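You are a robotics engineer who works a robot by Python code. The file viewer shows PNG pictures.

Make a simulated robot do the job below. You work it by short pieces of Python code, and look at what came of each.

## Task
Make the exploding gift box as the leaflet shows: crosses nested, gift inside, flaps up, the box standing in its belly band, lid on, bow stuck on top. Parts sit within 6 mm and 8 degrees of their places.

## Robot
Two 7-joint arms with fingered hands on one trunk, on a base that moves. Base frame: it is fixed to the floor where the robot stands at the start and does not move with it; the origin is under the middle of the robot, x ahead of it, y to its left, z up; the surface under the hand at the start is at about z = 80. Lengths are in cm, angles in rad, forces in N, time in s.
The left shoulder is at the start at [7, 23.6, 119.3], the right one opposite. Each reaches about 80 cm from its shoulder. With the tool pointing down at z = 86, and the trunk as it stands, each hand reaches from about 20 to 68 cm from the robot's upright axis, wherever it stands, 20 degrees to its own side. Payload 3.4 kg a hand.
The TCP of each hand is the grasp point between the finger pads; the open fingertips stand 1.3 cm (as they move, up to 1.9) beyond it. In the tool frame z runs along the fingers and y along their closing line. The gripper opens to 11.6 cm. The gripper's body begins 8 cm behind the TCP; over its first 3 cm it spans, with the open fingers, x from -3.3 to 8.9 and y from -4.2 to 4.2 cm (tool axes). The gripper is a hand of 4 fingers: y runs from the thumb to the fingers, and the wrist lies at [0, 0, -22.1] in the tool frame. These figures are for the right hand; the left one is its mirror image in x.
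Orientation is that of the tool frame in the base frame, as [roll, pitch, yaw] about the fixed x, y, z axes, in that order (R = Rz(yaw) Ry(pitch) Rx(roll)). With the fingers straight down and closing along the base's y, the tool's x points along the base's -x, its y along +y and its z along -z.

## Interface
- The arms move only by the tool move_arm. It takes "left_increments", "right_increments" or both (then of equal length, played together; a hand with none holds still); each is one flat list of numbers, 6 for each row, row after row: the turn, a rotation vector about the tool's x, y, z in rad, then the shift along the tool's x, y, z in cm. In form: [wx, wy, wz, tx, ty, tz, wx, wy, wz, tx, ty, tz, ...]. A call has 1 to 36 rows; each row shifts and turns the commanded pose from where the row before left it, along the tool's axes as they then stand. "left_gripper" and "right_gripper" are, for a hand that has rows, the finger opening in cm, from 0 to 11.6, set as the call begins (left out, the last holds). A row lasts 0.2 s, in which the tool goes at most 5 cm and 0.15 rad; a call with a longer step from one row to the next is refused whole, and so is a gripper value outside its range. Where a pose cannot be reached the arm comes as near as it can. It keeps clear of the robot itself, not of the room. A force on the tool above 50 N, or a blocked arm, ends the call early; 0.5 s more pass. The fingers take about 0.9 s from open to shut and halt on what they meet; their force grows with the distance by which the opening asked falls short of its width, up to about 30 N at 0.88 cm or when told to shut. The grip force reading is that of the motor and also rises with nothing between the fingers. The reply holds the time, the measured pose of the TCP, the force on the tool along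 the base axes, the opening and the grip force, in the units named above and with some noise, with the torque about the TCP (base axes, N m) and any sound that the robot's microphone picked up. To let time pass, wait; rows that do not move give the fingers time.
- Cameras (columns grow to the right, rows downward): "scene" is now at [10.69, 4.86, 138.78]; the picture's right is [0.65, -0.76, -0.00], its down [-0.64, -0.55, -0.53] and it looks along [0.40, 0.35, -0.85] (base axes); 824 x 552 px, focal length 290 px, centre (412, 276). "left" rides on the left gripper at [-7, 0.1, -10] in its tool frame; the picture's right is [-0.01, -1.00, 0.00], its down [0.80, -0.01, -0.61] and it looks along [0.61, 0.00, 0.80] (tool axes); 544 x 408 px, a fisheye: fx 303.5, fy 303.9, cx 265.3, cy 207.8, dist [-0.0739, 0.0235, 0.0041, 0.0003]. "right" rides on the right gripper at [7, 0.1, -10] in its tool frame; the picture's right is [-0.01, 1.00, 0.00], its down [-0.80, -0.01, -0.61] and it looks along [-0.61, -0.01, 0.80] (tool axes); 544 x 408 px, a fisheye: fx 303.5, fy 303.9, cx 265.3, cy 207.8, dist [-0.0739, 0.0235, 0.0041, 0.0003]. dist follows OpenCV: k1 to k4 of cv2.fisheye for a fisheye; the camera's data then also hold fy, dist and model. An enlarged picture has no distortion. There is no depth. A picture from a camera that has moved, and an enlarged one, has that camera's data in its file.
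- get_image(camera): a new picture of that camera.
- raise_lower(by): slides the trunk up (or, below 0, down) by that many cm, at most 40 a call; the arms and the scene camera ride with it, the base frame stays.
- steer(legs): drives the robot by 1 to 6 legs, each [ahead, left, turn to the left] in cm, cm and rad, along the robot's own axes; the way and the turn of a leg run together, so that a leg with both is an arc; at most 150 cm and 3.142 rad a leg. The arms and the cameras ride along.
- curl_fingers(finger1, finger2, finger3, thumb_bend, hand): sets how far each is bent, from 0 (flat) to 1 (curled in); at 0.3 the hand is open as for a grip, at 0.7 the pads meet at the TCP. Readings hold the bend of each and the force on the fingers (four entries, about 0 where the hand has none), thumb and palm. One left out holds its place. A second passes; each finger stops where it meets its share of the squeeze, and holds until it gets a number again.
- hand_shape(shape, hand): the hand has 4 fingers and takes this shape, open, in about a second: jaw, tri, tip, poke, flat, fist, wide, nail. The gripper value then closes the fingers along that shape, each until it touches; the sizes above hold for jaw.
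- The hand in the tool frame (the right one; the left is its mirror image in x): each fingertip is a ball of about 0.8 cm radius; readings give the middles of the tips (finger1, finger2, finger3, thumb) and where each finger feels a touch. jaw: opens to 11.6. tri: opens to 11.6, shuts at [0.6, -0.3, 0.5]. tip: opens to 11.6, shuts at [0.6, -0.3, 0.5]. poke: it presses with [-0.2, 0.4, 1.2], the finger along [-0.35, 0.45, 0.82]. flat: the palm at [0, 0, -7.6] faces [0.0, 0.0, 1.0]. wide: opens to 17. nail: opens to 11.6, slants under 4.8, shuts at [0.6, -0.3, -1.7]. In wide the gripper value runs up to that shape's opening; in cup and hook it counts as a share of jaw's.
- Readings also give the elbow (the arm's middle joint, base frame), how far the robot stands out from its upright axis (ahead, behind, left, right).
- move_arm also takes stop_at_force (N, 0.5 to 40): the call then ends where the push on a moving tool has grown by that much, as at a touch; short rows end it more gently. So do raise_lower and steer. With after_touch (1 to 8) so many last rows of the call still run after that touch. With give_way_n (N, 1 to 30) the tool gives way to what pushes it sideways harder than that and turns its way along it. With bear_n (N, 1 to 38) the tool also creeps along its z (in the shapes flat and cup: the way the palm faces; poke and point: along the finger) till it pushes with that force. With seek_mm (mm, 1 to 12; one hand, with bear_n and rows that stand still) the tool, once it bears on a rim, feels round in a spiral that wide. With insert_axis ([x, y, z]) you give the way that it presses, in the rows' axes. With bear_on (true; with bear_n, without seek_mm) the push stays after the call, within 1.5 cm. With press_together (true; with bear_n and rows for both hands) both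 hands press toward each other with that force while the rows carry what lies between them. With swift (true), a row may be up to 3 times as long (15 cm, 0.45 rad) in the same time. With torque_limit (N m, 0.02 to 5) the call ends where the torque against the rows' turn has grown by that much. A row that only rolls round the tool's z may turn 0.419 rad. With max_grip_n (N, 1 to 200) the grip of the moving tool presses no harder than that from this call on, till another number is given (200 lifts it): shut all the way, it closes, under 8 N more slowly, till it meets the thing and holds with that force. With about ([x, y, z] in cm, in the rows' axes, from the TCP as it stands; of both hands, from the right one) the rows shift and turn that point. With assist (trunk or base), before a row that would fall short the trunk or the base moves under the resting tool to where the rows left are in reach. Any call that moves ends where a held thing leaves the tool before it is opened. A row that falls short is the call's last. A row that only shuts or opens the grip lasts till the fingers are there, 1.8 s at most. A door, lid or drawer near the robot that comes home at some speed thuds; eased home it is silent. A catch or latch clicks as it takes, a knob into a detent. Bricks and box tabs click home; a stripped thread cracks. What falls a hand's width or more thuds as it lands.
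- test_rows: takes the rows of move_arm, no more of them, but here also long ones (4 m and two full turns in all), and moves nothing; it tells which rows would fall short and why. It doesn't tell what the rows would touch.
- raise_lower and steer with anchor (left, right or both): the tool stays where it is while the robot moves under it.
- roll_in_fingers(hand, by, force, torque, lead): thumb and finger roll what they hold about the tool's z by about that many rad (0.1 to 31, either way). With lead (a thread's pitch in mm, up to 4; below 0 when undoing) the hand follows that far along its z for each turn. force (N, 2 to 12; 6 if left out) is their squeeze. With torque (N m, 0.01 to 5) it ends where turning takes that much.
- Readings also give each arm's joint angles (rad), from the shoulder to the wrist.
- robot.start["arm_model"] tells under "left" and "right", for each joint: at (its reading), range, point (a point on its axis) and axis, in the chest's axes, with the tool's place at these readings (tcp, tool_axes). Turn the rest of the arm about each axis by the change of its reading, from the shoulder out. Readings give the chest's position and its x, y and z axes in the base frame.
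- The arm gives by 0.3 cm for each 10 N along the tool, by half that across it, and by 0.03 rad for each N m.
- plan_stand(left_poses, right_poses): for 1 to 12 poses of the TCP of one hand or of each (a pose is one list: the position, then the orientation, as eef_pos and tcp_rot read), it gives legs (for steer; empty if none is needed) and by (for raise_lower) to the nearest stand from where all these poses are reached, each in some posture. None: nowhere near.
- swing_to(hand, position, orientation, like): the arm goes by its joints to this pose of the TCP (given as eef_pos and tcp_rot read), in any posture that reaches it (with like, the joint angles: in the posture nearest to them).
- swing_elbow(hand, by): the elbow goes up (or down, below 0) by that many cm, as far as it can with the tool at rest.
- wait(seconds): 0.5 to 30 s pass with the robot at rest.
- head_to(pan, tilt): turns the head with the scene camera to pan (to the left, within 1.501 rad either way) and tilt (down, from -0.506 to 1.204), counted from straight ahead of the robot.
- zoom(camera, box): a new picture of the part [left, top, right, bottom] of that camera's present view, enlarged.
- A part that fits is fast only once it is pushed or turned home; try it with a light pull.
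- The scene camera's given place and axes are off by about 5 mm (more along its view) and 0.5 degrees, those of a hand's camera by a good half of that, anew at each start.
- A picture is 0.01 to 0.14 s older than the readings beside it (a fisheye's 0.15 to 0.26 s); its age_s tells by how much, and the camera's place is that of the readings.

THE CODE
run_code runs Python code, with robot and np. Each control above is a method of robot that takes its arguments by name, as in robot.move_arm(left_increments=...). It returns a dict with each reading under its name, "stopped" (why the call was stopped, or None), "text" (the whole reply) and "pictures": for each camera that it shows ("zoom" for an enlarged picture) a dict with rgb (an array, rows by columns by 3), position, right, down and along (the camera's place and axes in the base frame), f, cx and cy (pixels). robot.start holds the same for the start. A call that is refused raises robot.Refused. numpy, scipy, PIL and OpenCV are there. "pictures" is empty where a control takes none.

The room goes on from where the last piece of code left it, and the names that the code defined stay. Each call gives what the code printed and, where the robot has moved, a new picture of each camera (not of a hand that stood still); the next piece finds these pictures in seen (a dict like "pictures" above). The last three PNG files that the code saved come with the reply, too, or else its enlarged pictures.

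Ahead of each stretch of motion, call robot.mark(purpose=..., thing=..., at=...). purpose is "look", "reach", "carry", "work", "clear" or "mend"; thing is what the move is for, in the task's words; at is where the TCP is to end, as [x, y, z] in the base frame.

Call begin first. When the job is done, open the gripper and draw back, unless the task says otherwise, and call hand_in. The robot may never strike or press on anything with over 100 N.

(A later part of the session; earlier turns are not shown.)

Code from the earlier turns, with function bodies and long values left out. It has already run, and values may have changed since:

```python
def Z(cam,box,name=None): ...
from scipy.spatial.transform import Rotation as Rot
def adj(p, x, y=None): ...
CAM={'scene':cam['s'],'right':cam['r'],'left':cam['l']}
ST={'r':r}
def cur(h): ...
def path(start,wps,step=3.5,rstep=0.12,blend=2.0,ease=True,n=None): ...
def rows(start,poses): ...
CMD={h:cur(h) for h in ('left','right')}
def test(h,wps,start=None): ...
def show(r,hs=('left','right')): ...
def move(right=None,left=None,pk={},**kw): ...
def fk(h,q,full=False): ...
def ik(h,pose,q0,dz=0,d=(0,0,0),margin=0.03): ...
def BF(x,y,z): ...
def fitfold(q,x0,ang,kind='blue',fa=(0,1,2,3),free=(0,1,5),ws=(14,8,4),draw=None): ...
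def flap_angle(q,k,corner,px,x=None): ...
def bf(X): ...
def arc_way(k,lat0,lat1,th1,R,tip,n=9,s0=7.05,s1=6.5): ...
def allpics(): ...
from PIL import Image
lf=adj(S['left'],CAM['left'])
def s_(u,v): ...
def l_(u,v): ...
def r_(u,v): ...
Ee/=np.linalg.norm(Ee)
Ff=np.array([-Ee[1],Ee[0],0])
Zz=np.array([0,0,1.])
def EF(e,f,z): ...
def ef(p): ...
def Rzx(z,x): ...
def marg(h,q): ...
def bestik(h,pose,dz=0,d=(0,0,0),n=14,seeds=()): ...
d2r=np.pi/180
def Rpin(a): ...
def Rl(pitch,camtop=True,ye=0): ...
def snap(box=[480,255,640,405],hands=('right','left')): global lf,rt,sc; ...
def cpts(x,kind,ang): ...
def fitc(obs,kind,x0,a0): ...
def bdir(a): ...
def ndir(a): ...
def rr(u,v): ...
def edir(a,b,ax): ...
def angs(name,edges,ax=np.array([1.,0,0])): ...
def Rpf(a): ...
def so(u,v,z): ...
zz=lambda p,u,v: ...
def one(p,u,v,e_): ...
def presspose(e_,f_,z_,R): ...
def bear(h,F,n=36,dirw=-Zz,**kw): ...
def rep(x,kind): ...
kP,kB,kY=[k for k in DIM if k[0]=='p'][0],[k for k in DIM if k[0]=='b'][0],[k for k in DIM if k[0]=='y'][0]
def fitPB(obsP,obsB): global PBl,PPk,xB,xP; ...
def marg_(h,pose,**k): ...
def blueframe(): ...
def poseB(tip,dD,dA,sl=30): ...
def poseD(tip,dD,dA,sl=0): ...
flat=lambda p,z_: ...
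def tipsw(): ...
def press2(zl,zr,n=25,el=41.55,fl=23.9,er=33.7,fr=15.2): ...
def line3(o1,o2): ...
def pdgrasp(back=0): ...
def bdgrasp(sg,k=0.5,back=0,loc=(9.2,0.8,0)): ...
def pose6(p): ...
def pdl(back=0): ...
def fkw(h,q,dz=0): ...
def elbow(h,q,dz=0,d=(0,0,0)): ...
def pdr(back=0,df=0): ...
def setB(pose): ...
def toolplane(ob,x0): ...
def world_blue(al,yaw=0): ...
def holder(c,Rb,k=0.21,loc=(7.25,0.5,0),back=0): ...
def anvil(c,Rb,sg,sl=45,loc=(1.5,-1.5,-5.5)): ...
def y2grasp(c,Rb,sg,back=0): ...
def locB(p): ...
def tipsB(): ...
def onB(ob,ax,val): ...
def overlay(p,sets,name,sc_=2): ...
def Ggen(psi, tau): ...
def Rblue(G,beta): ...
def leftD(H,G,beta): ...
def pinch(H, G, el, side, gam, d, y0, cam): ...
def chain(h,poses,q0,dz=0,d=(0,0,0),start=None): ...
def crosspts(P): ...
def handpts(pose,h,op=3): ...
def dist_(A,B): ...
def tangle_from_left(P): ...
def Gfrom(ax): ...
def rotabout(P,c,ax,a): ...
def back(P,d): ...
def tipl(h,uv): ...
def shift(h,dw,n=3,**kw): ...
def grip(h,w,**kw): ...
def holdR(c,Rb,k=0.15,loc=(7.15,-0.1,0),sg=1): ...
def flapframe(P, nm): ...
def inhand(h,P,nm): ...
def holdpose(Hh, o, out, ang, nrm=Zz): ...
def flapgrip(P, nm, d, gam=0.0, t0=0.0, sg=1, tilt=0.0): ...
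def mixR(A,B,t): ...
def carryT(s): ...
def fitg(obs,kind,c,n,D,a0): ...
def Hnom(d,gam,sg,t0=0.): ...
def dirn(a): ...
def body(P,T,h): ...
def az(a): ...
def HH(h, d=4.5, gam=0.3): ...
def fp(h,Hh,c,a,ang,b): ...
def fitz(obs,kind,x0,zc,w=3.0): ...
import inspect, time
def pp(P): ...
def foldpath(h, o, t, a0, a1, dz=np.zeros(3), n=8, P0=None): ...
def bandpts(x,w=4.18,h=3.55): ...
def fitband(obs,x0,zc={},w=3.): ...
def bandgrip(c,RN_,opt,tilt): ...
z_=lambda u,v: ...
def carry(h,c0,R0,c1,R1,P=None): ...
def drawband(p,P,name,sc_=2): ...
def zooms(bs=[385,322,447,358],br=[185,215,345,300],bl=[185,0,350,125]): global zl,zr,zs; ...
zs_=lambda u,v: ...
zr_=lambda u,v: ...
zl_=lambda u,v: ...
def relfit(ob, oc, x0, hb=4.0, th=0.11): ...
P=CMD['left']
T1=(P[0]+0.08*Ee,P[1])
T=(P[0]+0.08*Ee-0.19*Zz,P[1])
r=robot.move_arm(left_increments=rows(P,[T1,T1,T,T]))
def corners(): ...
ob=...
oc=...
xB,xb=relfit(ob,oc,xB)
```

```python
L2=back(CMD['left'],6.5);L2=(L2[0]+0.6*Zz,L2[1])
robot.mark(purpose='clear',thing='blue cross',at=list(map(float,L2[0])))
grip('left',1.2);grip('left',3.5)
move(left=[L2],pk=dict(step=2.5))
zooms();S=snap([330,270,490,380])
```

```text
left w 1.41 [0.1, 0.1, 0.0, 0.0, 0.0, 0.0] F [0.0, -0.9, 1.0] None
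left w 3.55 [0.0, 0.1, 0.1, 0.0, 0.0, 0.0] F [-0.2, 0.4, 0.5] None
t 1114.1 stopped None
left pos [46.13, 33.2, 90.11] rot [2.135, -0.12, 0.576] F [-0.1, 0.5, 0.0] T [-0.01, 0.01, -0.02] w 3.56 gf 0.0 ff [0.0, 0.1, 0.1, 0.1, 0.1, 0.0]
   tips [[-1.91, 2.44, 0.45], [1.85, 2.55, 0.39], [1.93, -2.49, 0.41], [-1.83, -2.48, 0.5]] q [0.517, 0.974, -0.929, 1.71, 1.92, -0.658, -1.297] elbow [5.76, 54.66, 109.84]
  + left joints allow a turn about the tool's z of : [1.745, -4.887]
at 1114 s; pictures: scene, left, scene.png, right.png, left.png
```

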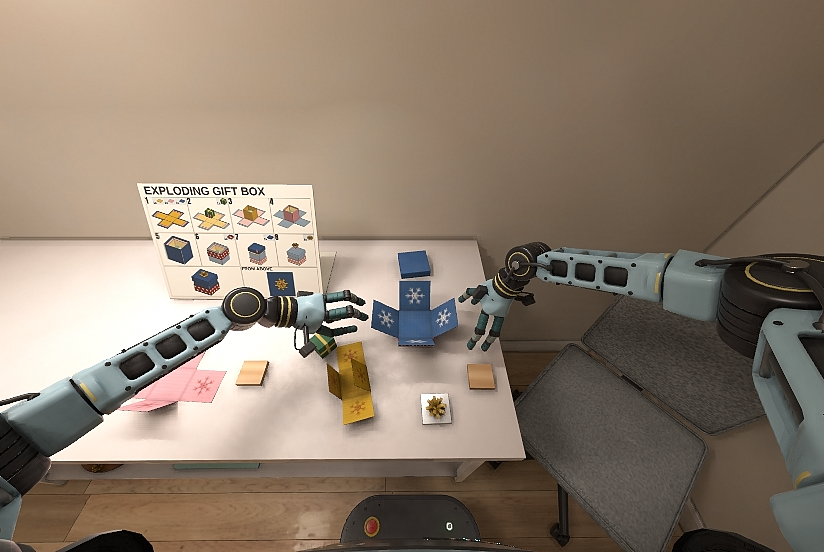

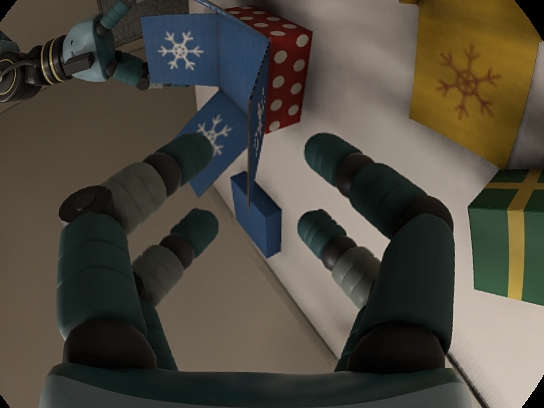

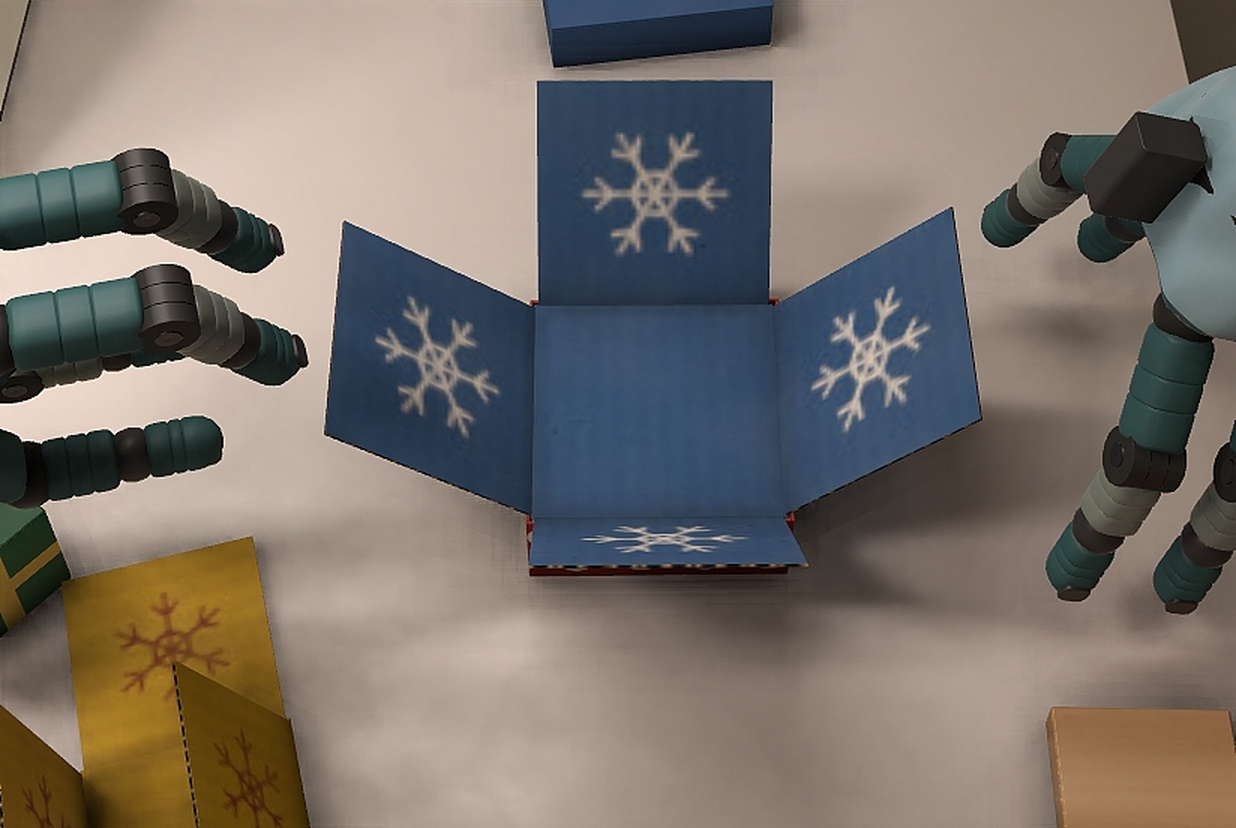

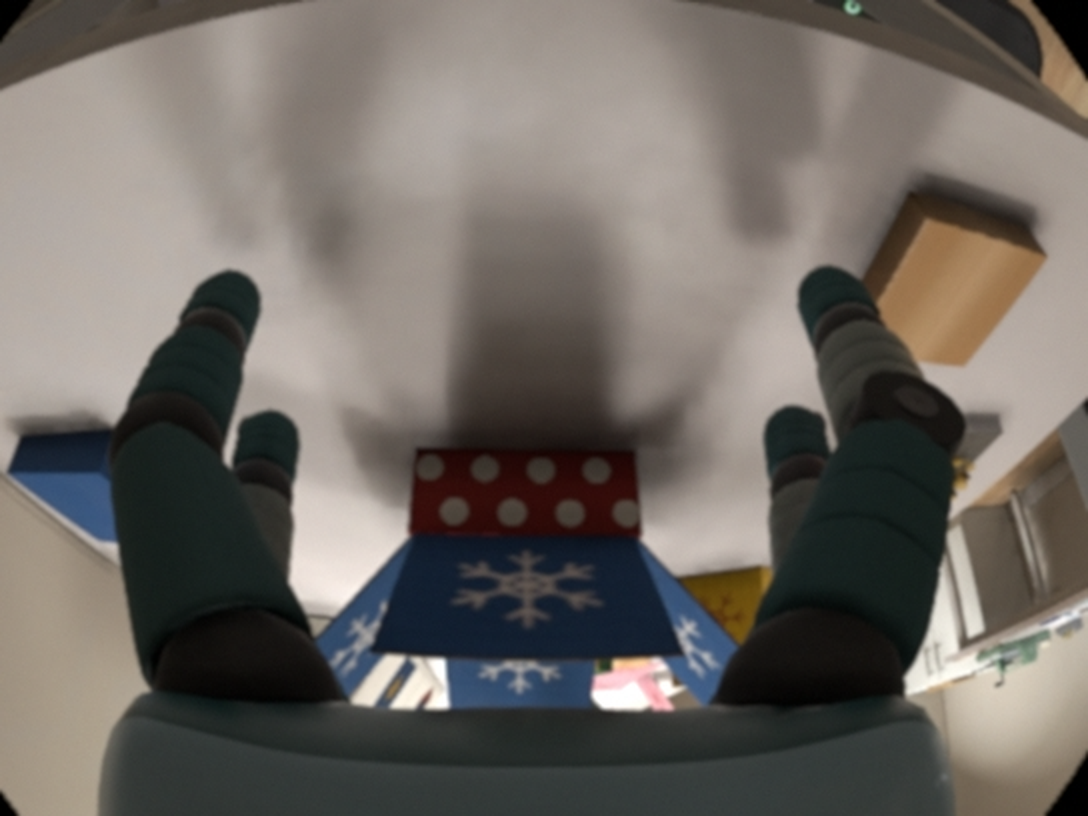

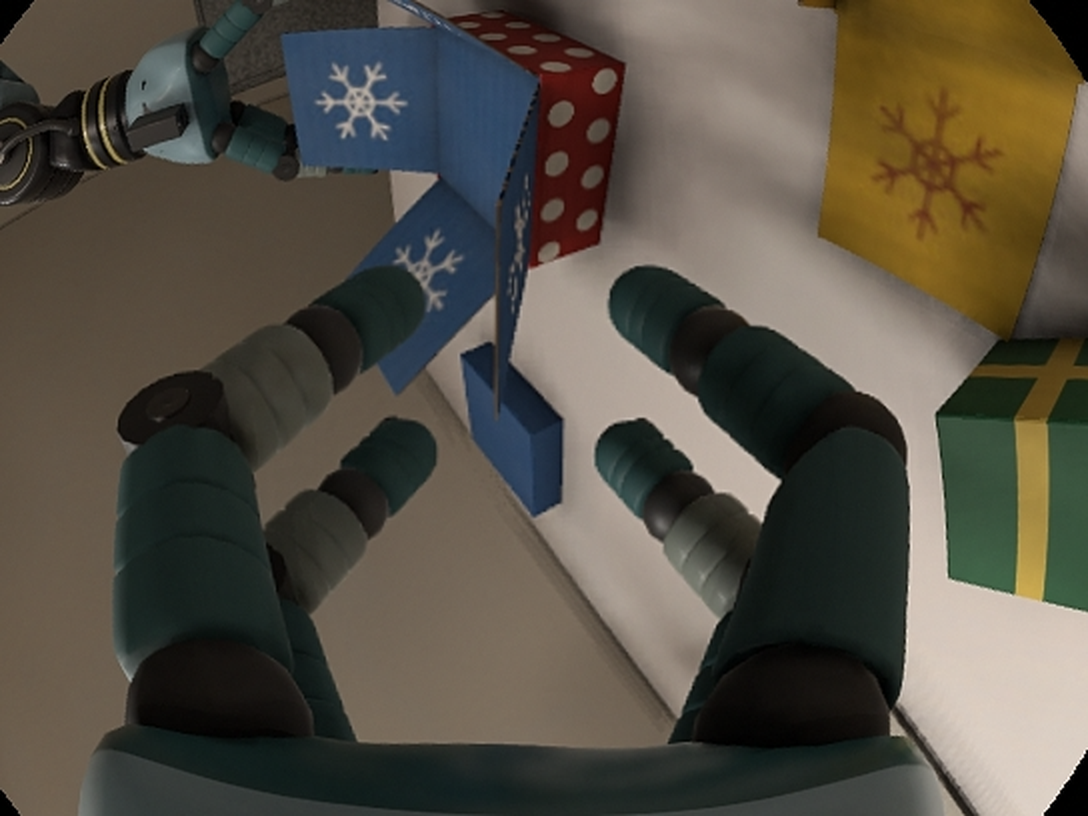

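```python
obs={'BtC':[s_(538,81),l_(397,394)],'BtA':[s_(773,81)],'DtC':[s_(529,566)],'DtA':[s_(809,565)],'AtB':[s_(952,207),l_(303,167),r_(374,652)],'AtD':[s_(982,418),l_(283,34),r_(682,654)],'CtD':[s_(324,435),l_(499,203)],'CtB':[s_(344,221),l_(498,418)],'BhC':[s_(540,306)],'BhA':[s_(770,305)],'DhC':[s_(535,517)],'DhA':[s_(786,517)]}
xB,PBl,RB=fitg(obs,kB,xb[:3],Zz,-Ee,[53,46,53,45])
Image.open('zs.png').save('zs.png');Image.open('zr.png').save('zr.png')
zp=adj(Z('scene',[100,325,240,420],'z.png'),CAM['scene'])
```

```text
[0.02 0.02 0.02 0.02 0.02 0.03 0.07 0.2  0.04 0.06 0.06 0.02 0.04 0.05 0.07 0.01 0.03 0.05 0.09]
blue c [56.02  3.22 83.58] n [-0.   -0.01  1.  ] D [-1.    0.01 -0.  ] ang DABC [52. 46. 53. 39.]
   {'DhC': [52.1, 7.1, 83.6], 'DhA': [52.0, -0.6, 83.5], 'BhC': [60.0, 7.1, 83.6], 'BhA': [60.0, -0.7, 83.6], 'DtC': [47.2, 7.1, 89.7], 'DtA': [47.2, -0.6, 89.6], 'CtD': [52.2, 13.2, 88.6], 'CtB': [60.0, 13.2, 88.6]}
at 1114 s; pictures: zs.png, zr.png, z.png
```

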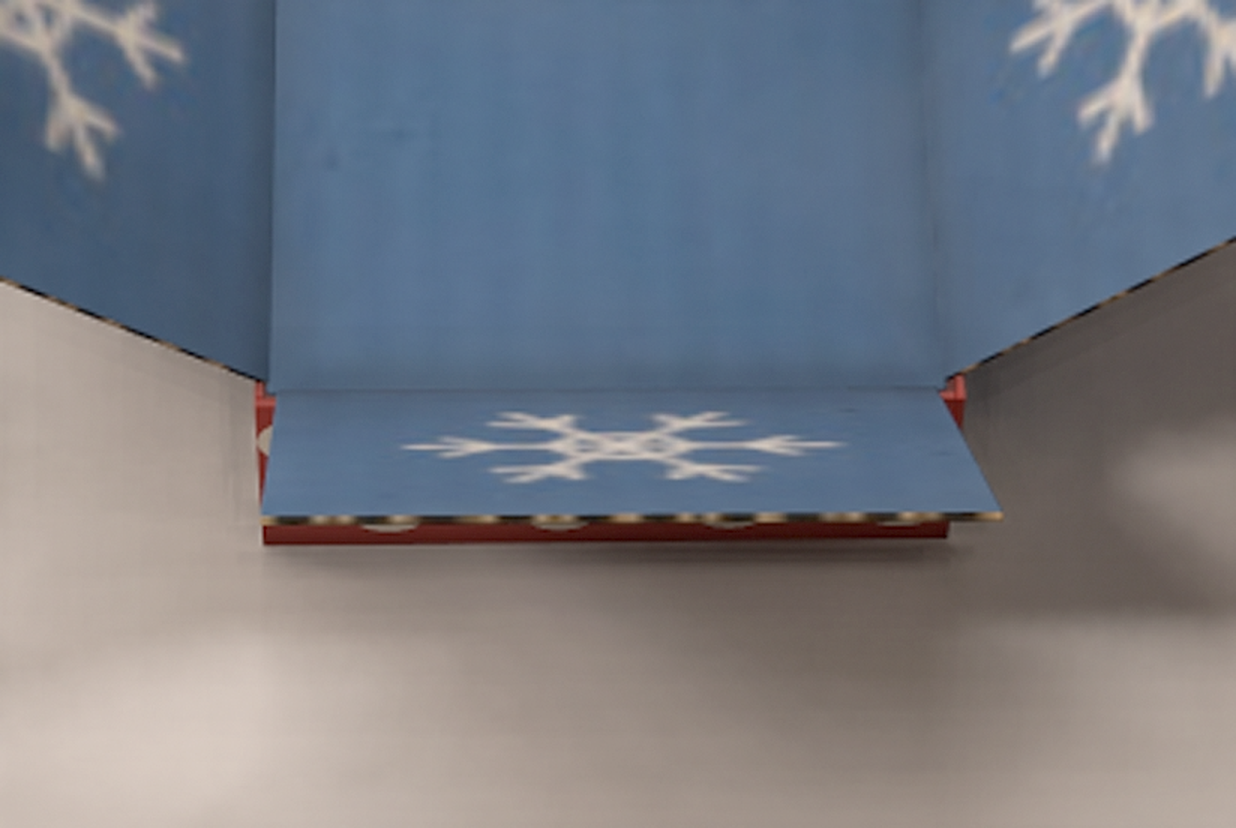

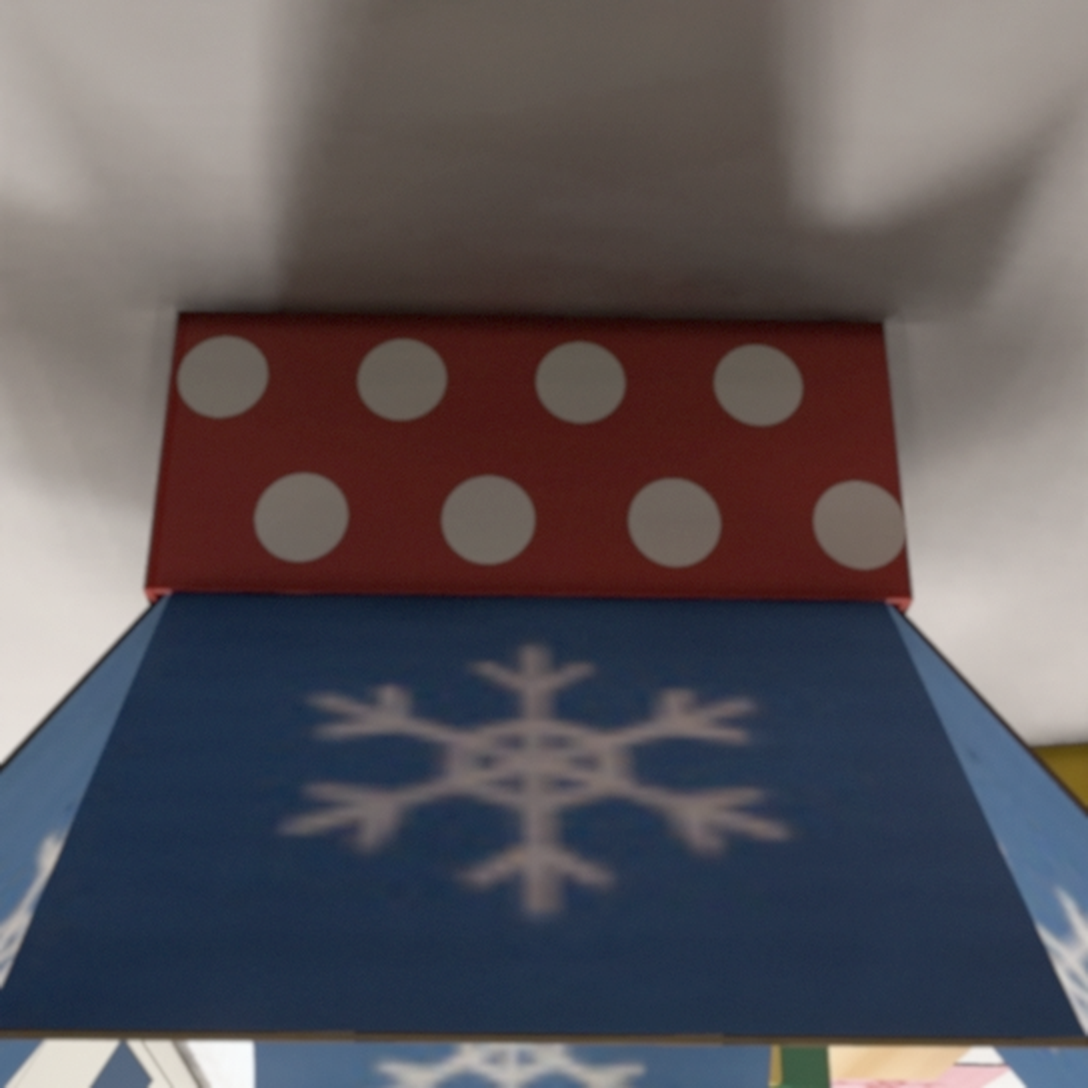

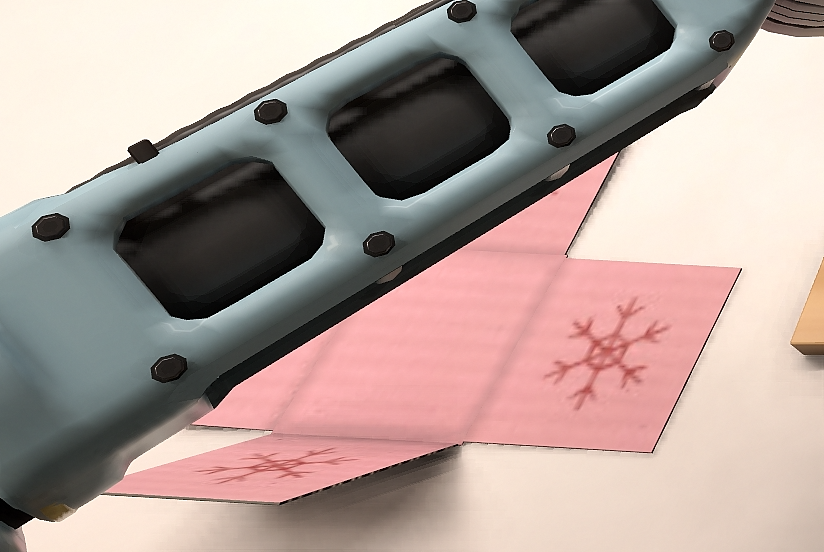

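```python
zp_=lambda u,v:(zp,u,v)
obs={'BtC':[zp_(742,268)],'BtA':[zp_(654,453)],'BhC':[zp_(567,258)],'BhA':[zp_(463,443)],'AtB':[zp_(279,504)],'DhA':[zp_(274,431)]}
x0=np.r_[EF(44,58,80.14),Rot.from_matrix(np.c_[Ff,-Ee,Zz]).as_rotvec(),np.array([0,60,0,0])*d2r]
xP,PP,RP=fitz(obs,kP,x0,{'BtC':80.14,'BtA':80.14,'DhA':80.14,'DhC':80.14})
oA,FA=flapframe(PP,'A');print(ef(oA),np.degrees(np.arctan2(FA[:,0]@Ff,FA[:,0]@Ee)))
HlP=HH('left',4.8);GL=flapgrip(PP,'A',4.8,0.3);GL0=back(GL,6.5);print(pp(GL))
Cc=EF(56.5,4,99)
P0=CMD['left'];WL=[(EF(50,32,98),mixR(P0[1],GL[1],0.35)),(GL0[0]+3*Zz-3*Ff,mixR(P0[1],GL[1],0.9)),GL0]
LH=fp('left',HlP,Cc,90,42,3.6)
WC=[(GL[0]+6*Zz,GL[1]),(EF(48,35,103),mixR(GL[1],LH[1],0.55)),LH]
print(chain('left',WL+[GL]+WC,ST['r']['left_joint angles'],start=cur('left')));test('left',WL+[GL]+WC)
HrP=HH('right',4.8);RC=fp('right',HrP,Cc,-90,3,3.6);RC0=back(RC,7);PR=CMD['right']
WR=[(PR[0]+8*Zz-2*Ff,mixR(PR[1],RC[1],0.2)),RC0]
Wf=foldpath('right',Cc-3.6*Ff,Ee,3,110,P0=RC,n=4)
print(chain('right',WR+[RC]+Wf,ST['r']['right_joint angles'],start=cur('right')));test('right',WR+[RC]+Wf)
```

```text
0.07 0.02
pink c [43.79 57.58 80.17] n [0.   0.01 1.  ] D [ 0.07  1.   -0.01] ang DABC [-0. 58. -1.  0.]
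   {'DhC': [47.5, 60.9, 80.1], 'DhA': [40.6, 61.4, 80.1], 'BhC': [47.0, 53.7, 80.2], 'BhA': [40.0, 54.2, 80.2], 'DtC': [48.1, 68.0, 80.1], 'DtA': [41.1, 68.5, 80.1], 'CtD': [54.7, 60.3, 80.1], 'CtB': [54.2, 53.3, 80.2]}
[40.2  57.85 80.17] 174.93228821785365
p [37.65 58.07 84.23] z [ 0.53  0.25 -0.81] y [ 0.84 -0.06  0.53] x [-0.09  0.97  0.24]
[(0.31, 0.0, [0.46, 1.72, -0.94, 2.21, 1.79, -0.3, -0.59]), (0.14, 0.0, [1.21, 2.31, -1.97, 2.37, 0.63, -0.39, 0.53]), (0.23, 0.0, [1.39, 2.25, -2.13, 2.28, 0.47, -0.54, 0.69]), (0.3, 0.0, [1.43, 1.97, -2.27, 2.05, 0.26, -0.48, 1.0]), (0.32, 0.0, [1.25, 2.1, -1.96, 2.19, 0.55, -0.52, 0.76]), (0.12, 0.0, [1.09, 1.87, -1.34, 2.39, 1.42, -0.57, -0.14]), (0.61, 0.0, [1.15, 0.97, -1.31, 1.91, 1.61, -0.72, -0.65])]
every row is in reach
left fingertips at the last pose, as now bent (base frame): [[49.0, 25.9, 103.4], [52.1, 27.8, 104.3], [51.1, 31.0, 100.5], [47.9, 29.1, 99.7]]
[(0.7, 0.0, [1.48, 0.78, -1.87, 1.31, -0.9, 1.1, 0.51]), (0.94, 0.0, [1.04, 1.11, -1.62, 1.54, 0.16, 0.88, 0.9]), (0.96, 0.0, [1.05, 0.94, -1.61, 1.52, 0.18, 0.74, 0.89]), (0.43, 0.0, [1.72, 0.95, -2.14, 1.79, -0.22, 0.38, 1.41]), (0.3, 0.0, [2.06, 0.71, -2.27, 1.87, -1.17, 0.49, 2.52]), (0.22, 0.0, [2.22, 0.28, -2.31, 1.74, -1.23, 0.8, 2.78]), (0.23, 0.0, [2.18, -0.15, -2.32, 1.43, -1.17, 1.2, 2.77])]
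every row is in reach
right fingertips at the last pose, as now bent (base frame): [[49.3, 25.0, 100.3], [52.6, 26.5, 101.4], [56.4, 15.1, 105.8], [53.2, 13.5, 104.8]]
at 1114 s; pictures: scene
```

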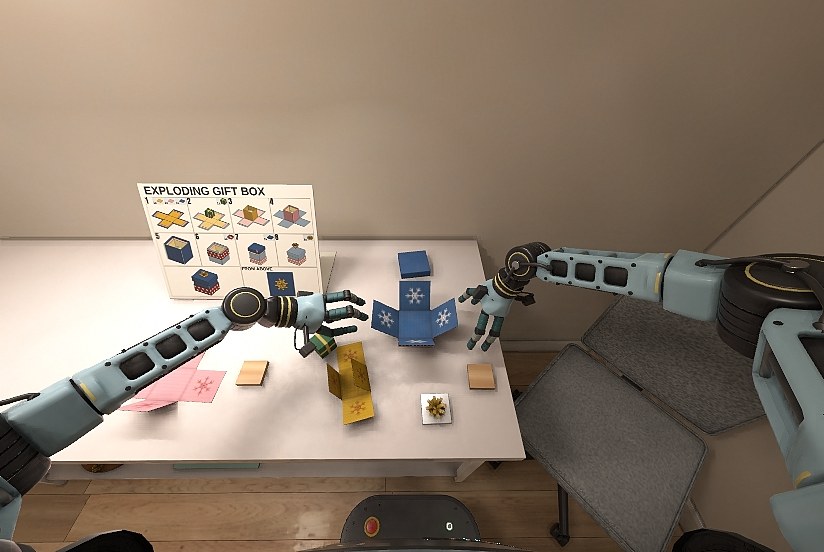

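```python
robot.mark(purpose='reach',thing='pink cross (raised flap)',at=list(map(float,GL0[0])))
move(left=WL,left_gripper=2.6)
BXP=[90,300,260,430]
S=snap(BXP,hands=('left',));overlay(lf,[(PP,'red')],'left.png')
```

```text
t 1117.7 stopped None
left pos [13.92, 64.66, 89.27] rot [2.555, -0.243, 1.983] F [-0.6, -0.1, -0.1] T [-0.03, 0.03, 0.01] w 2.6 gf 0.1 ff [0.1, 0.0, 0.0, 0.0, 0.1, 0.0]
   tips [[-1.94, 1.99, 0.43], [1.92, 2.14, 0.35], [1.91, -2.12, 0.46], [-1.77, -2.05, 0.48]] q [1.344, 2.243, -2.117, 2.276, 0.428, -0.508, 0.742] elbow [-18.7, 48.86, 126.29]
  + left joints allow a turn about the tool's z of : [5.934, -2.793]
at 1118 s; pictures: scene, left, scene.png, left.png
```

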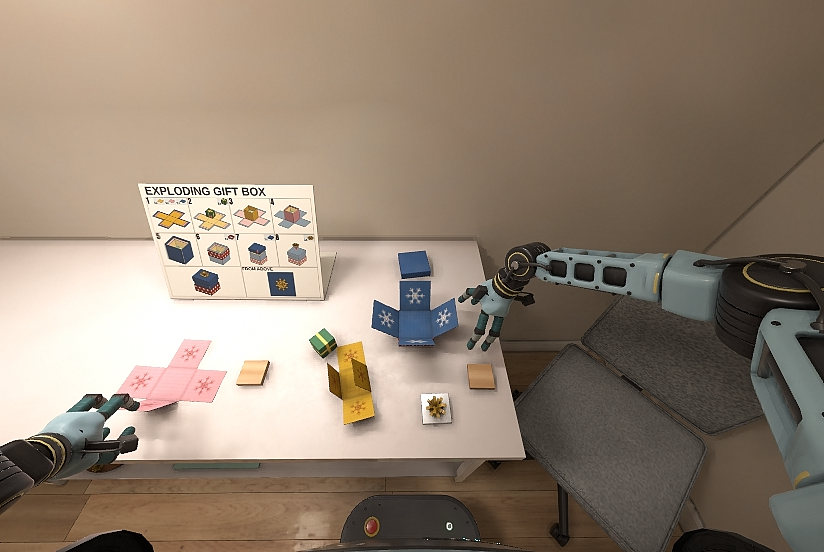

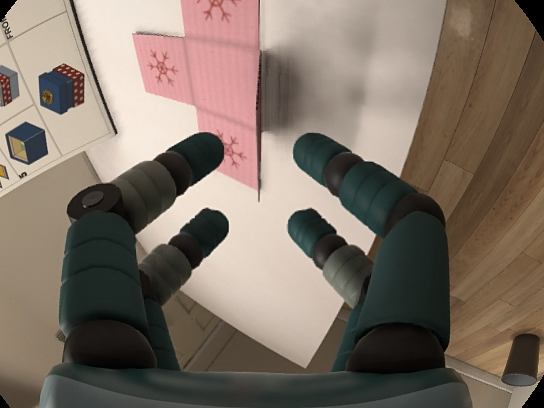

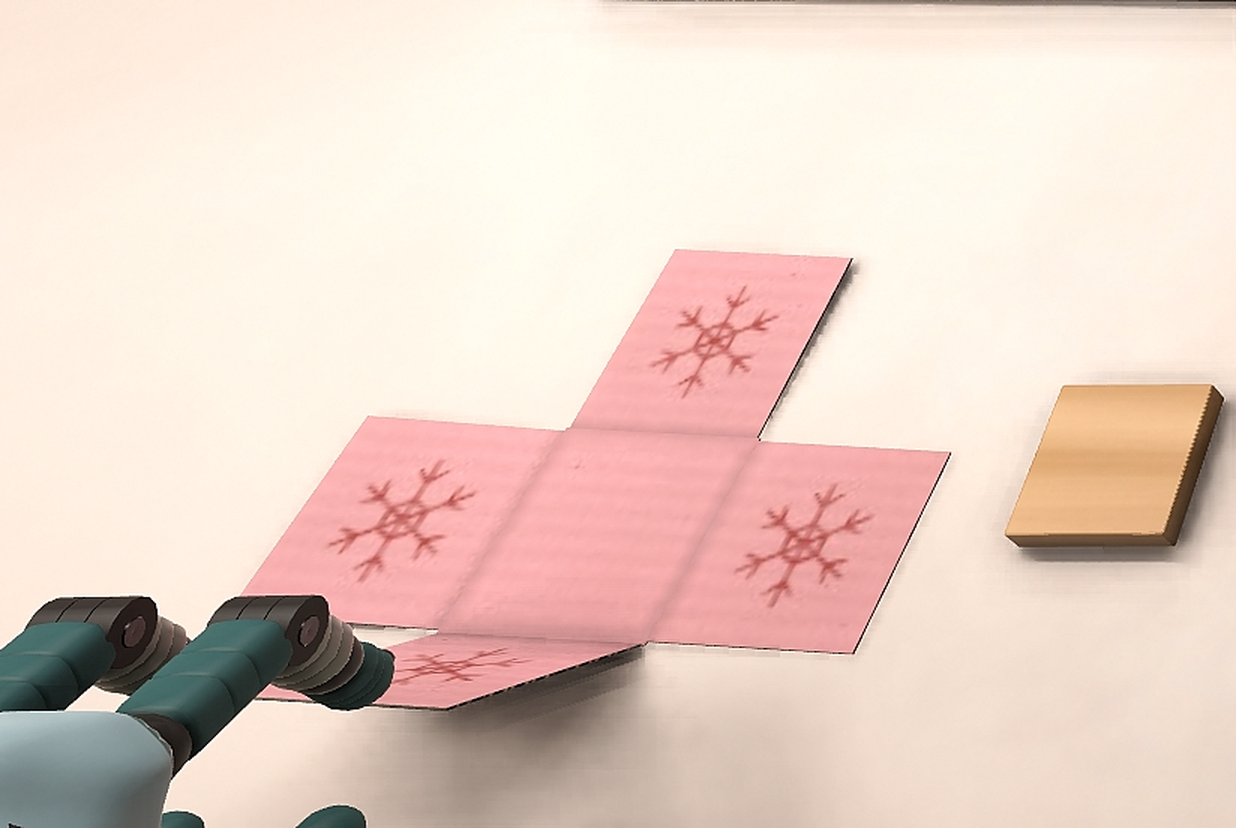

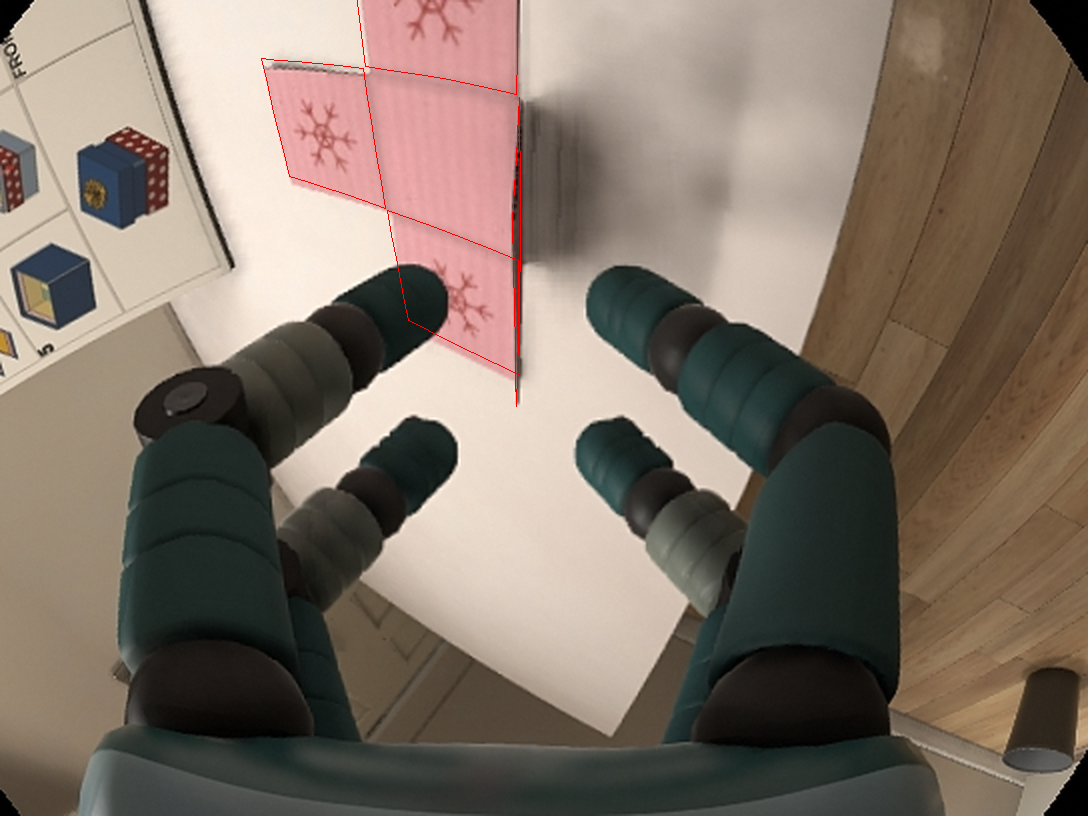

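```python
robot.mark(purpose='reach',thing='pink cross (raised flap)',at=list(map(float,GL[0])))
move(left=[GL],pk=dict(step=2.5))
r=grip('left',0,max_grip_n=14);print(r['left_fingertips'])
cP=xP[:3]
WL=[fp('left',HlP,cP+3*Zz,175,50,3.6),fp('left',HlP,EF(46,52,91),165,43,3.6),fp('left',HlP,EF(50,32,98),135,42,3.6),fp('left',HlP,EF(54.5,14,99),104,42,3.6),LH]
print(chain('left',WL,ST['r']['left_joint angles'],start=cur('left')))
RC0=back(RC,7.5);WR=[(PR[0]+8*Zz-2*Ff,mixR(PR[1],RC[1],0.2)),RC0]
pr=path(CMD['right'],WR);XB=crosspts(PBl);print(min(dist_(handpts(P,'right',11),(XB,np.zeros(len(XB)))) for P in pr))
robot.mark(purpose='carry',thing='pink cross (to crease its flaps)',at=list(map(float,LH[0])))
move(left=WL,right=WR,right_gripper=4.0)
BX=[300,215,520,365];S=snap(BX)
```

```text
t 1119.0 stopped None
left pos [16.98, 67.29, 84.0] rot [2.555, -0.244, 1.982] F [0.0, 0.4, 0.1] T [-0.03, 0.0, 0.0] w 2.6 gf 0.0 ff [0.0, 0.1, 0.0, 0.1, 0.1, 0.0]
   tips [[-1.94, 1.99, 0.43], [1.92, 2.14, 0.35], [1.91, -2.12, 0.46], [-1.77, -2.05, 0.48]] q [1.541, 2.019, -2.346, 2.046, 0.297, -0.489, 0.901] elbow [-14.33, 52.62, 122.33]
  + left joints allow a turn about the tool's z of : [6.109, -2.967]
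left w 0.0 [6.8, 4.5, 4.8, 0.0, 6.2, 0.1] F [1.6, -0.3, 0.5] None
[[-1.86, 0.7, 0.52], [1.93, 0.82, 0.41], [1.91, -0.47, 0.52], [-1.79, -0.48, 0.51]]
[(0.3, 0.0, [1.43, 2.1, -2.27, 2.1, 0.01, -0.38, 1.17]), (0.23, 0.0, [1.26, 2.23, -2.01, 2.28, 0.06, -0.23, 1.08]), (0.03, 0.1, [0.65, 2.08, -1.24, 2.48, 0.39, -0.14, 0.87]), (0.33, 0.0, [-0.63, 2.22, 0.17, 2.18, 0.61, 0.08, 0.82]), (0.12, 0.0, [-1.0, 2.45, 0.59, 1.9, 0.03, 0.22, 1.41])]
2.961756003059775
t 1126.1 stopped None
right pos [54.97, 6.56, 99.68] rot [1.624, 0.013, -3.118] F [-0.5, 0.1, 0.1] T [0.02, -0.01, -0.04] w 4.09 gf 0.1 ff [0.1, 0.1, 0.0, 0.1, 0.1, 0.1]
   tips [[1.92, 2.83, 0.35], [-1.9, 2.8, 0.5], [-1.85, -2.83, 0.41], [1.95, -2.77, 0.34]] q [1.002, 1.124, -1.571, 1.56, 0.136, 0.874, 0.922] elbow [35.29, -32.42, 116.5]
left pos [49.79, 28.69, 102.4] rot [2.278, -0.202, 0.551] F [-0.6, 0.5, 0.0] T [0.04, 0.01, -0.02] w 0.0 gf 14.0 ff [14.0, 11.8, 11.8, 0.0, 14.0, 0.0]
   tips [[-1.92, 0.62, 0.51], [1.88, 0.73, 0.39], [1.91, -0.38, 0.46], [-1.86, -0.41, 0.44]] q [-0.894, 2.562, 0.443, 1.922, 0.696, 0.253, 0.831] elbow [17.48, 50.41, 137.0]
  + left_touch : [[-1.83, 0.11, 0.46], [1.93, 0.21, 0.44], [1.74, 0.14, 0.39], [-1.95, 0.02, 0.41]]
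  + left joints allow a turn about the tool's z of : [5.061, -2.094]
  + right joints allow a turn about the tool's z of : [2.269, -4.538]
at 1126 s; pictures: scene, right, left, scene.png, right.png, left.png
```

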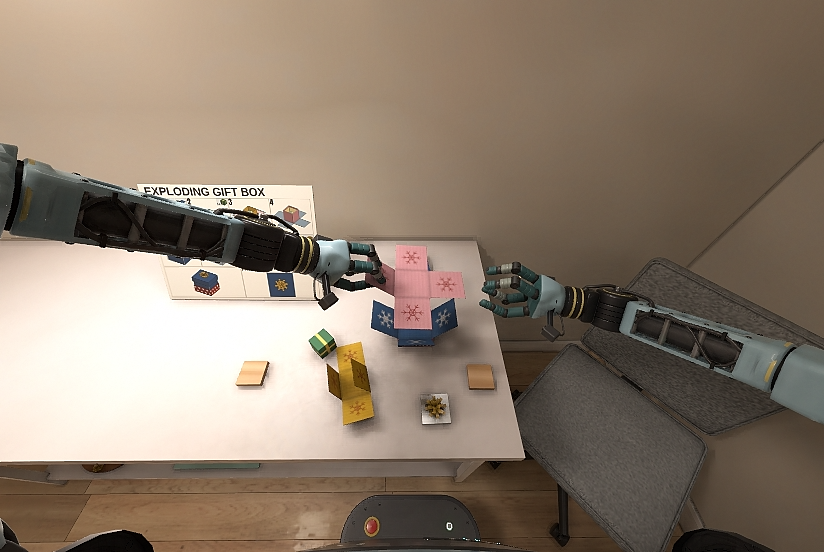

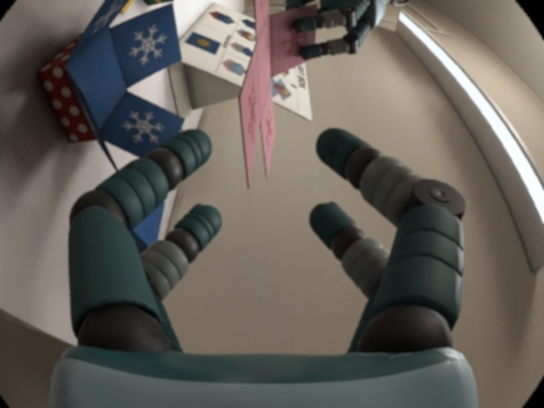

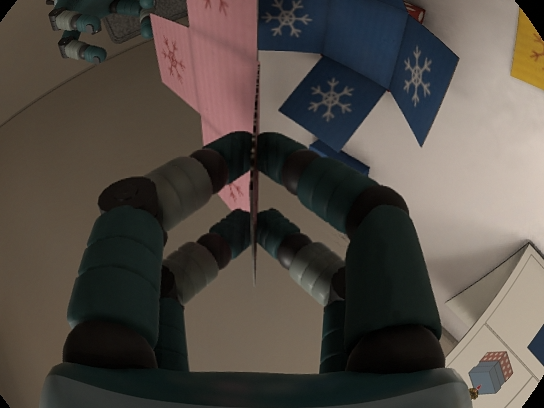

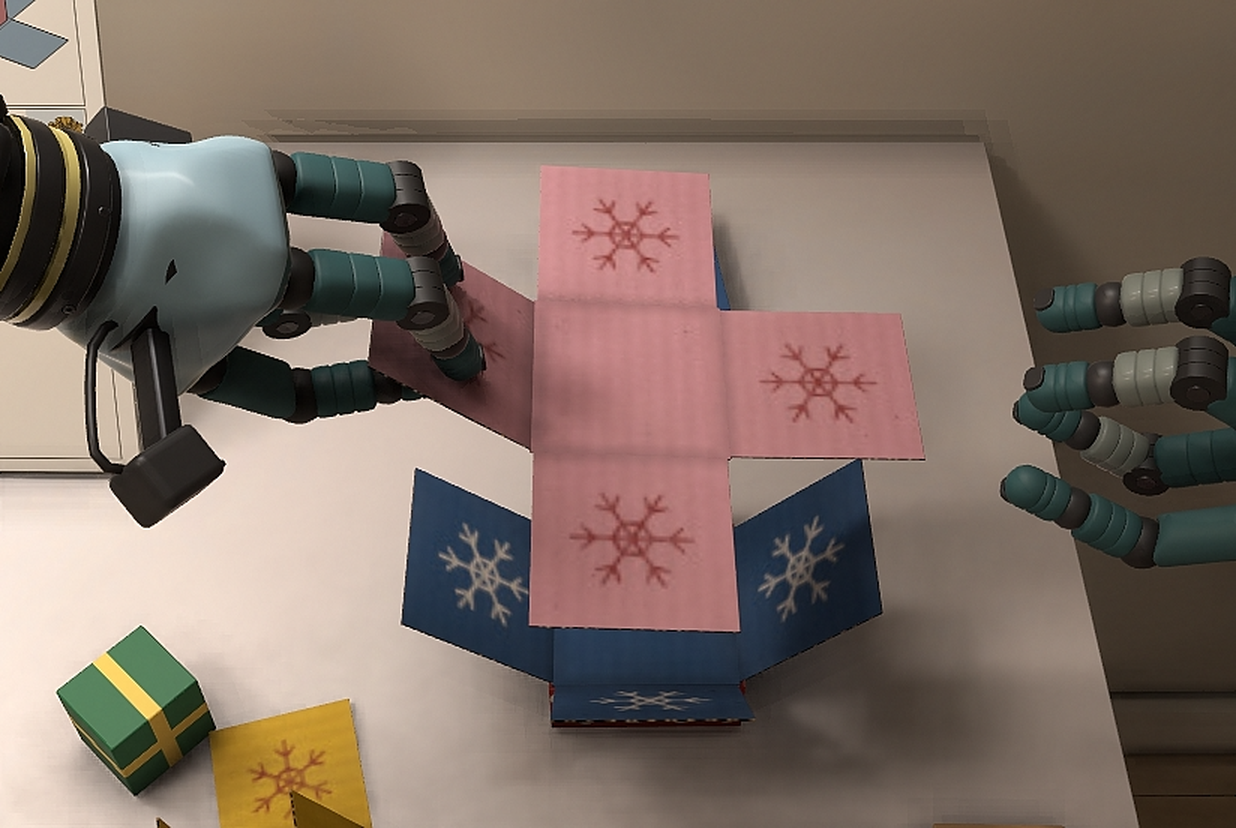

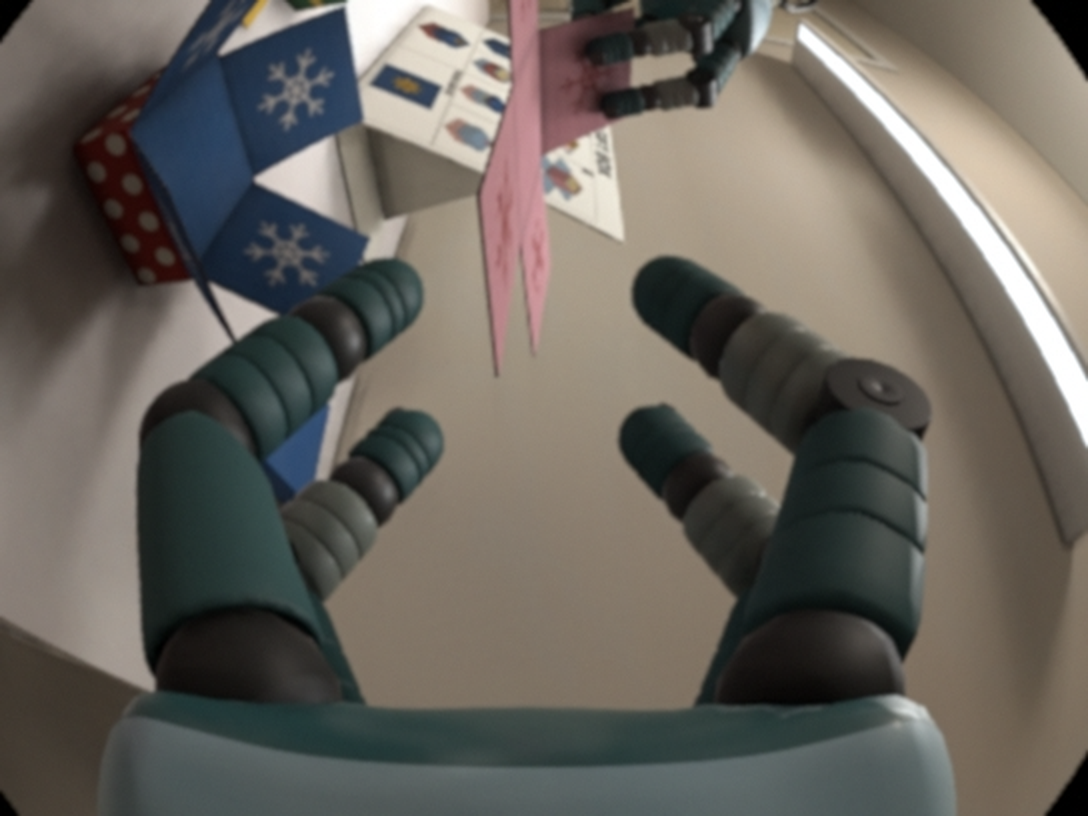

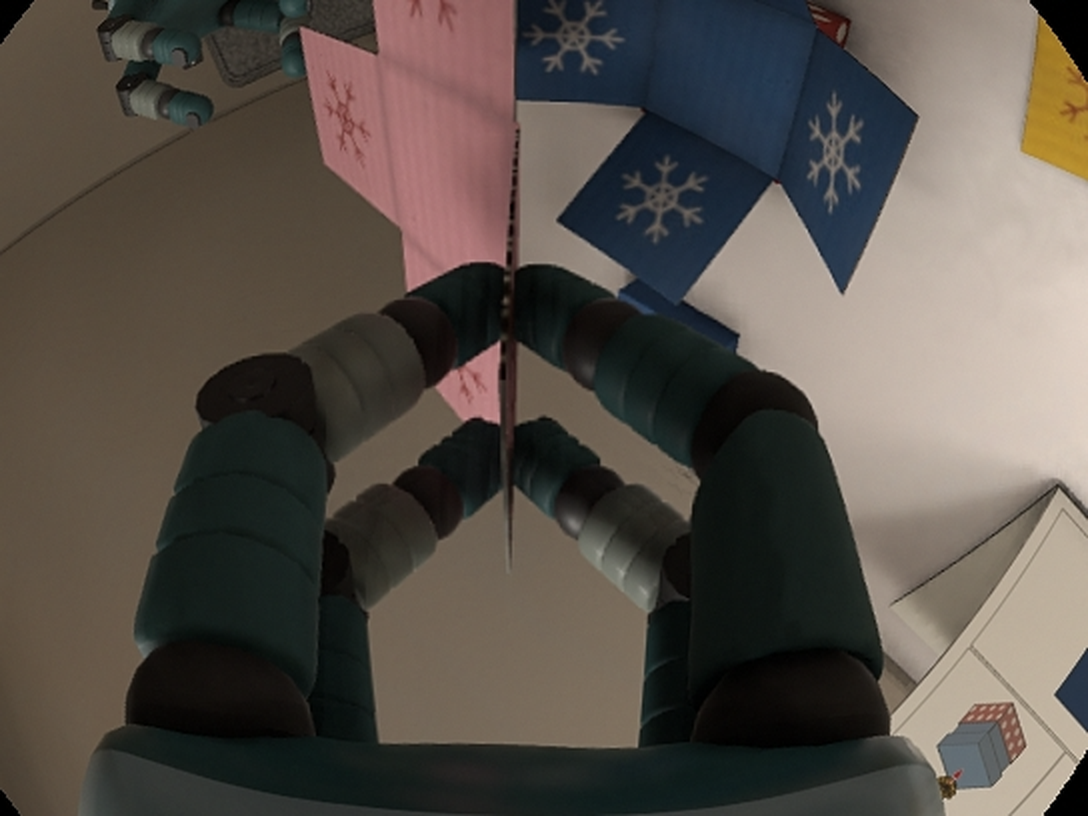

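```python
def selfmotion(h,q0,P,dirn_,n=40,st=0.12):
    q=np.array(q0,float);out=[];prev=None
    for i in range(n):
        p0,R0=fk(h,q);J=np.zeros((6,7))
        for j in range(7):
            dq=q.copy();dq[j]+=1e-4;p1,R1=fk(h,dq);J[:,j]=np.r_[p1-p0,30*Rot.from_matrix(R1@R0.T).as_rotvec()]/1e-4
        v=np.linalg.svd(J)[2][-1]
        v=v*np.sign(v@prev) if prev is not None else v*np.sign(v[0])*dirn_
        prev=v;q=q+st*v;q=q+np.linalg.pinv(J)@np.r_[P[0]-fk(h,q)[0],30*Rot.from_matrix(P[1]@fk(h,q)[1].T).as_rotvec()];out.append(q.copy())
    return np.array(out)
qL=ST['r']['left_joint angles']
print(selfmotion('left',qL,fk('left',np.array(qL)),1,n=60)[::4].round(2))
qN,e=ik('left',CMD['left'],[1.15,0.97,-1.31,1.91,1.61,-0.72,-0.65],margin=0.3);print(qN,e)
for s in np.linspace(0,1,9):
    p,R=fkw('left',np.array(qL)*(1-s)+qN*s);print(ef(p).round(1),np.degrees(np.linalg.norm(Rot.from_matrix(R@CMD['left'][1].T).as_rotvec())).round(0))
C2=Cc+4*Ee
WLy=[fp('left',HlP,Cc+2*Ee,112,42,3.6),fp('left',HlP,C2,135,42,3.6),fp('left',HlP,C2,135,68,3.6),back(fp('left',HlP,C2,135,68,3.6),5),back(fp('left',HlP,Cc,90,3,3.6),7),fp('left',HlP,Cc,90,3,3.6),fp('left',HlP,Cc,90,55,3.6),fp('left',HlP,Cc,90,110,3.6)]
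print(chain('left',WLy,qL,start=cur('left')));test('left',WLy)
```

```text
[[-0.88  2.59  0.42  1.92  0.78  0.27  0.76]
 [-0.82  2.73  0.3   1.92  1.13  0.38  0.51]
 [-0.77  2.96  0.14  1.92  1.42  0.59  0.38]
 [-0.75  3.24 -0.03  1.92  1.64  0.85  0.36]
 [-0.79  3.53 -0.22  1.92  1.83  1.11  0.42]
 [-0.9   3.8  -0.45  1.92  2.01  1.35  0.51]
 [-1.08  4.   -0.73  1.92  2.17  1.55  0.62]
 [-1.33  4.13 -1.04  1.92  2.32  1.69  0.73]
 [-1.61  4.18 -1.37  1.92  2.45  1.78  0.83]
 [-1.9   4.19 -1.71  1.92  2.58  1.86  0.94]
 [-2.17  4.14 -2.04  1.92  2.73  1.93  1.07]
 [-2.42  4.04 -2.34  1.92  2.92  1.98  1.24]
 [-2.61  3.87 -2.61  1.92  3.16  1.99  1.44]
 [-2.72  3.66 -2.82  1.92  3.42  1.96  1.67]
 [-2.79  3.41 -3.    1.92  3.69  1.87  1.9 ]]
[ 1.14  0.98 -1.31  1.91  1.62 -0.71 -0.66] 4.140075222885953e-06
[ 56.2  11.1 102.4] 0.0
[ 63.2  24.8 107.7] 22.0
[ 64.8  37.1 111. ] 38.0
[ 63.5  45.  110.5] 49.0
[ 62.1  46.9 107. ] 52.0
[ 61.8  42.6 103. ] 48.0
[ 61.8  33.4 100.8] 38.0
[ 60.4  21.9 100.9] 21.0
[ 56.5  11.2 102.2] 0.0
[(0.12, 0.0, [-1.03, 2.39, 0.7, 2.14, 0.48, -0.35, 1.19]), (0.03, 0.8, [-1.12, 2.54, 0.86, 2.23, 0.52, -0.88, 1.54]), (0.03, 4.8, [-1.12, 2.54, 1.09, 2.03, 1.3, -1.03, 0.8]), (0.03, 3.1, [-1.12, 2.54, 1.23, 2.06, 1.37, -1.18, 0.8]), (0.03, 2.7, [-1.12, 2.54, 0.06, 1.75, 1.29, 1.22, 0.26]), (0.03, 4.7, [-1.12, 2.54, 0.24, 1.81, 1.34, 1.0, 0.24]), (0.03, 0.0, [-0.94, 2.54, 0.67, 1.91, -0.96, 0.31, 2.45]), (0.03, 12.9, [-1.12, 2.54, 1.17, 2.02, -1.69, 1.32, 2.89])]
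left hand would fall short: row 3, 4, 5, 6, 7, 8 (row 3: joint 1, 2 at its end (1 is at the shoulder); short by 1.9 cm and 0.401 rad; another posture of the arm reaches the last pose; with assist the robot looks for a place from which the rows are in reach)
left fingertips at the last pose, as now bent (base frame): [[49.9, 23.1, 102.4], [53.5, 23.7, 103.5], [53.2, 24.7, 103.9], [49.7, 24.0, 102.8]]
at 1126 s; pictures: scene
```

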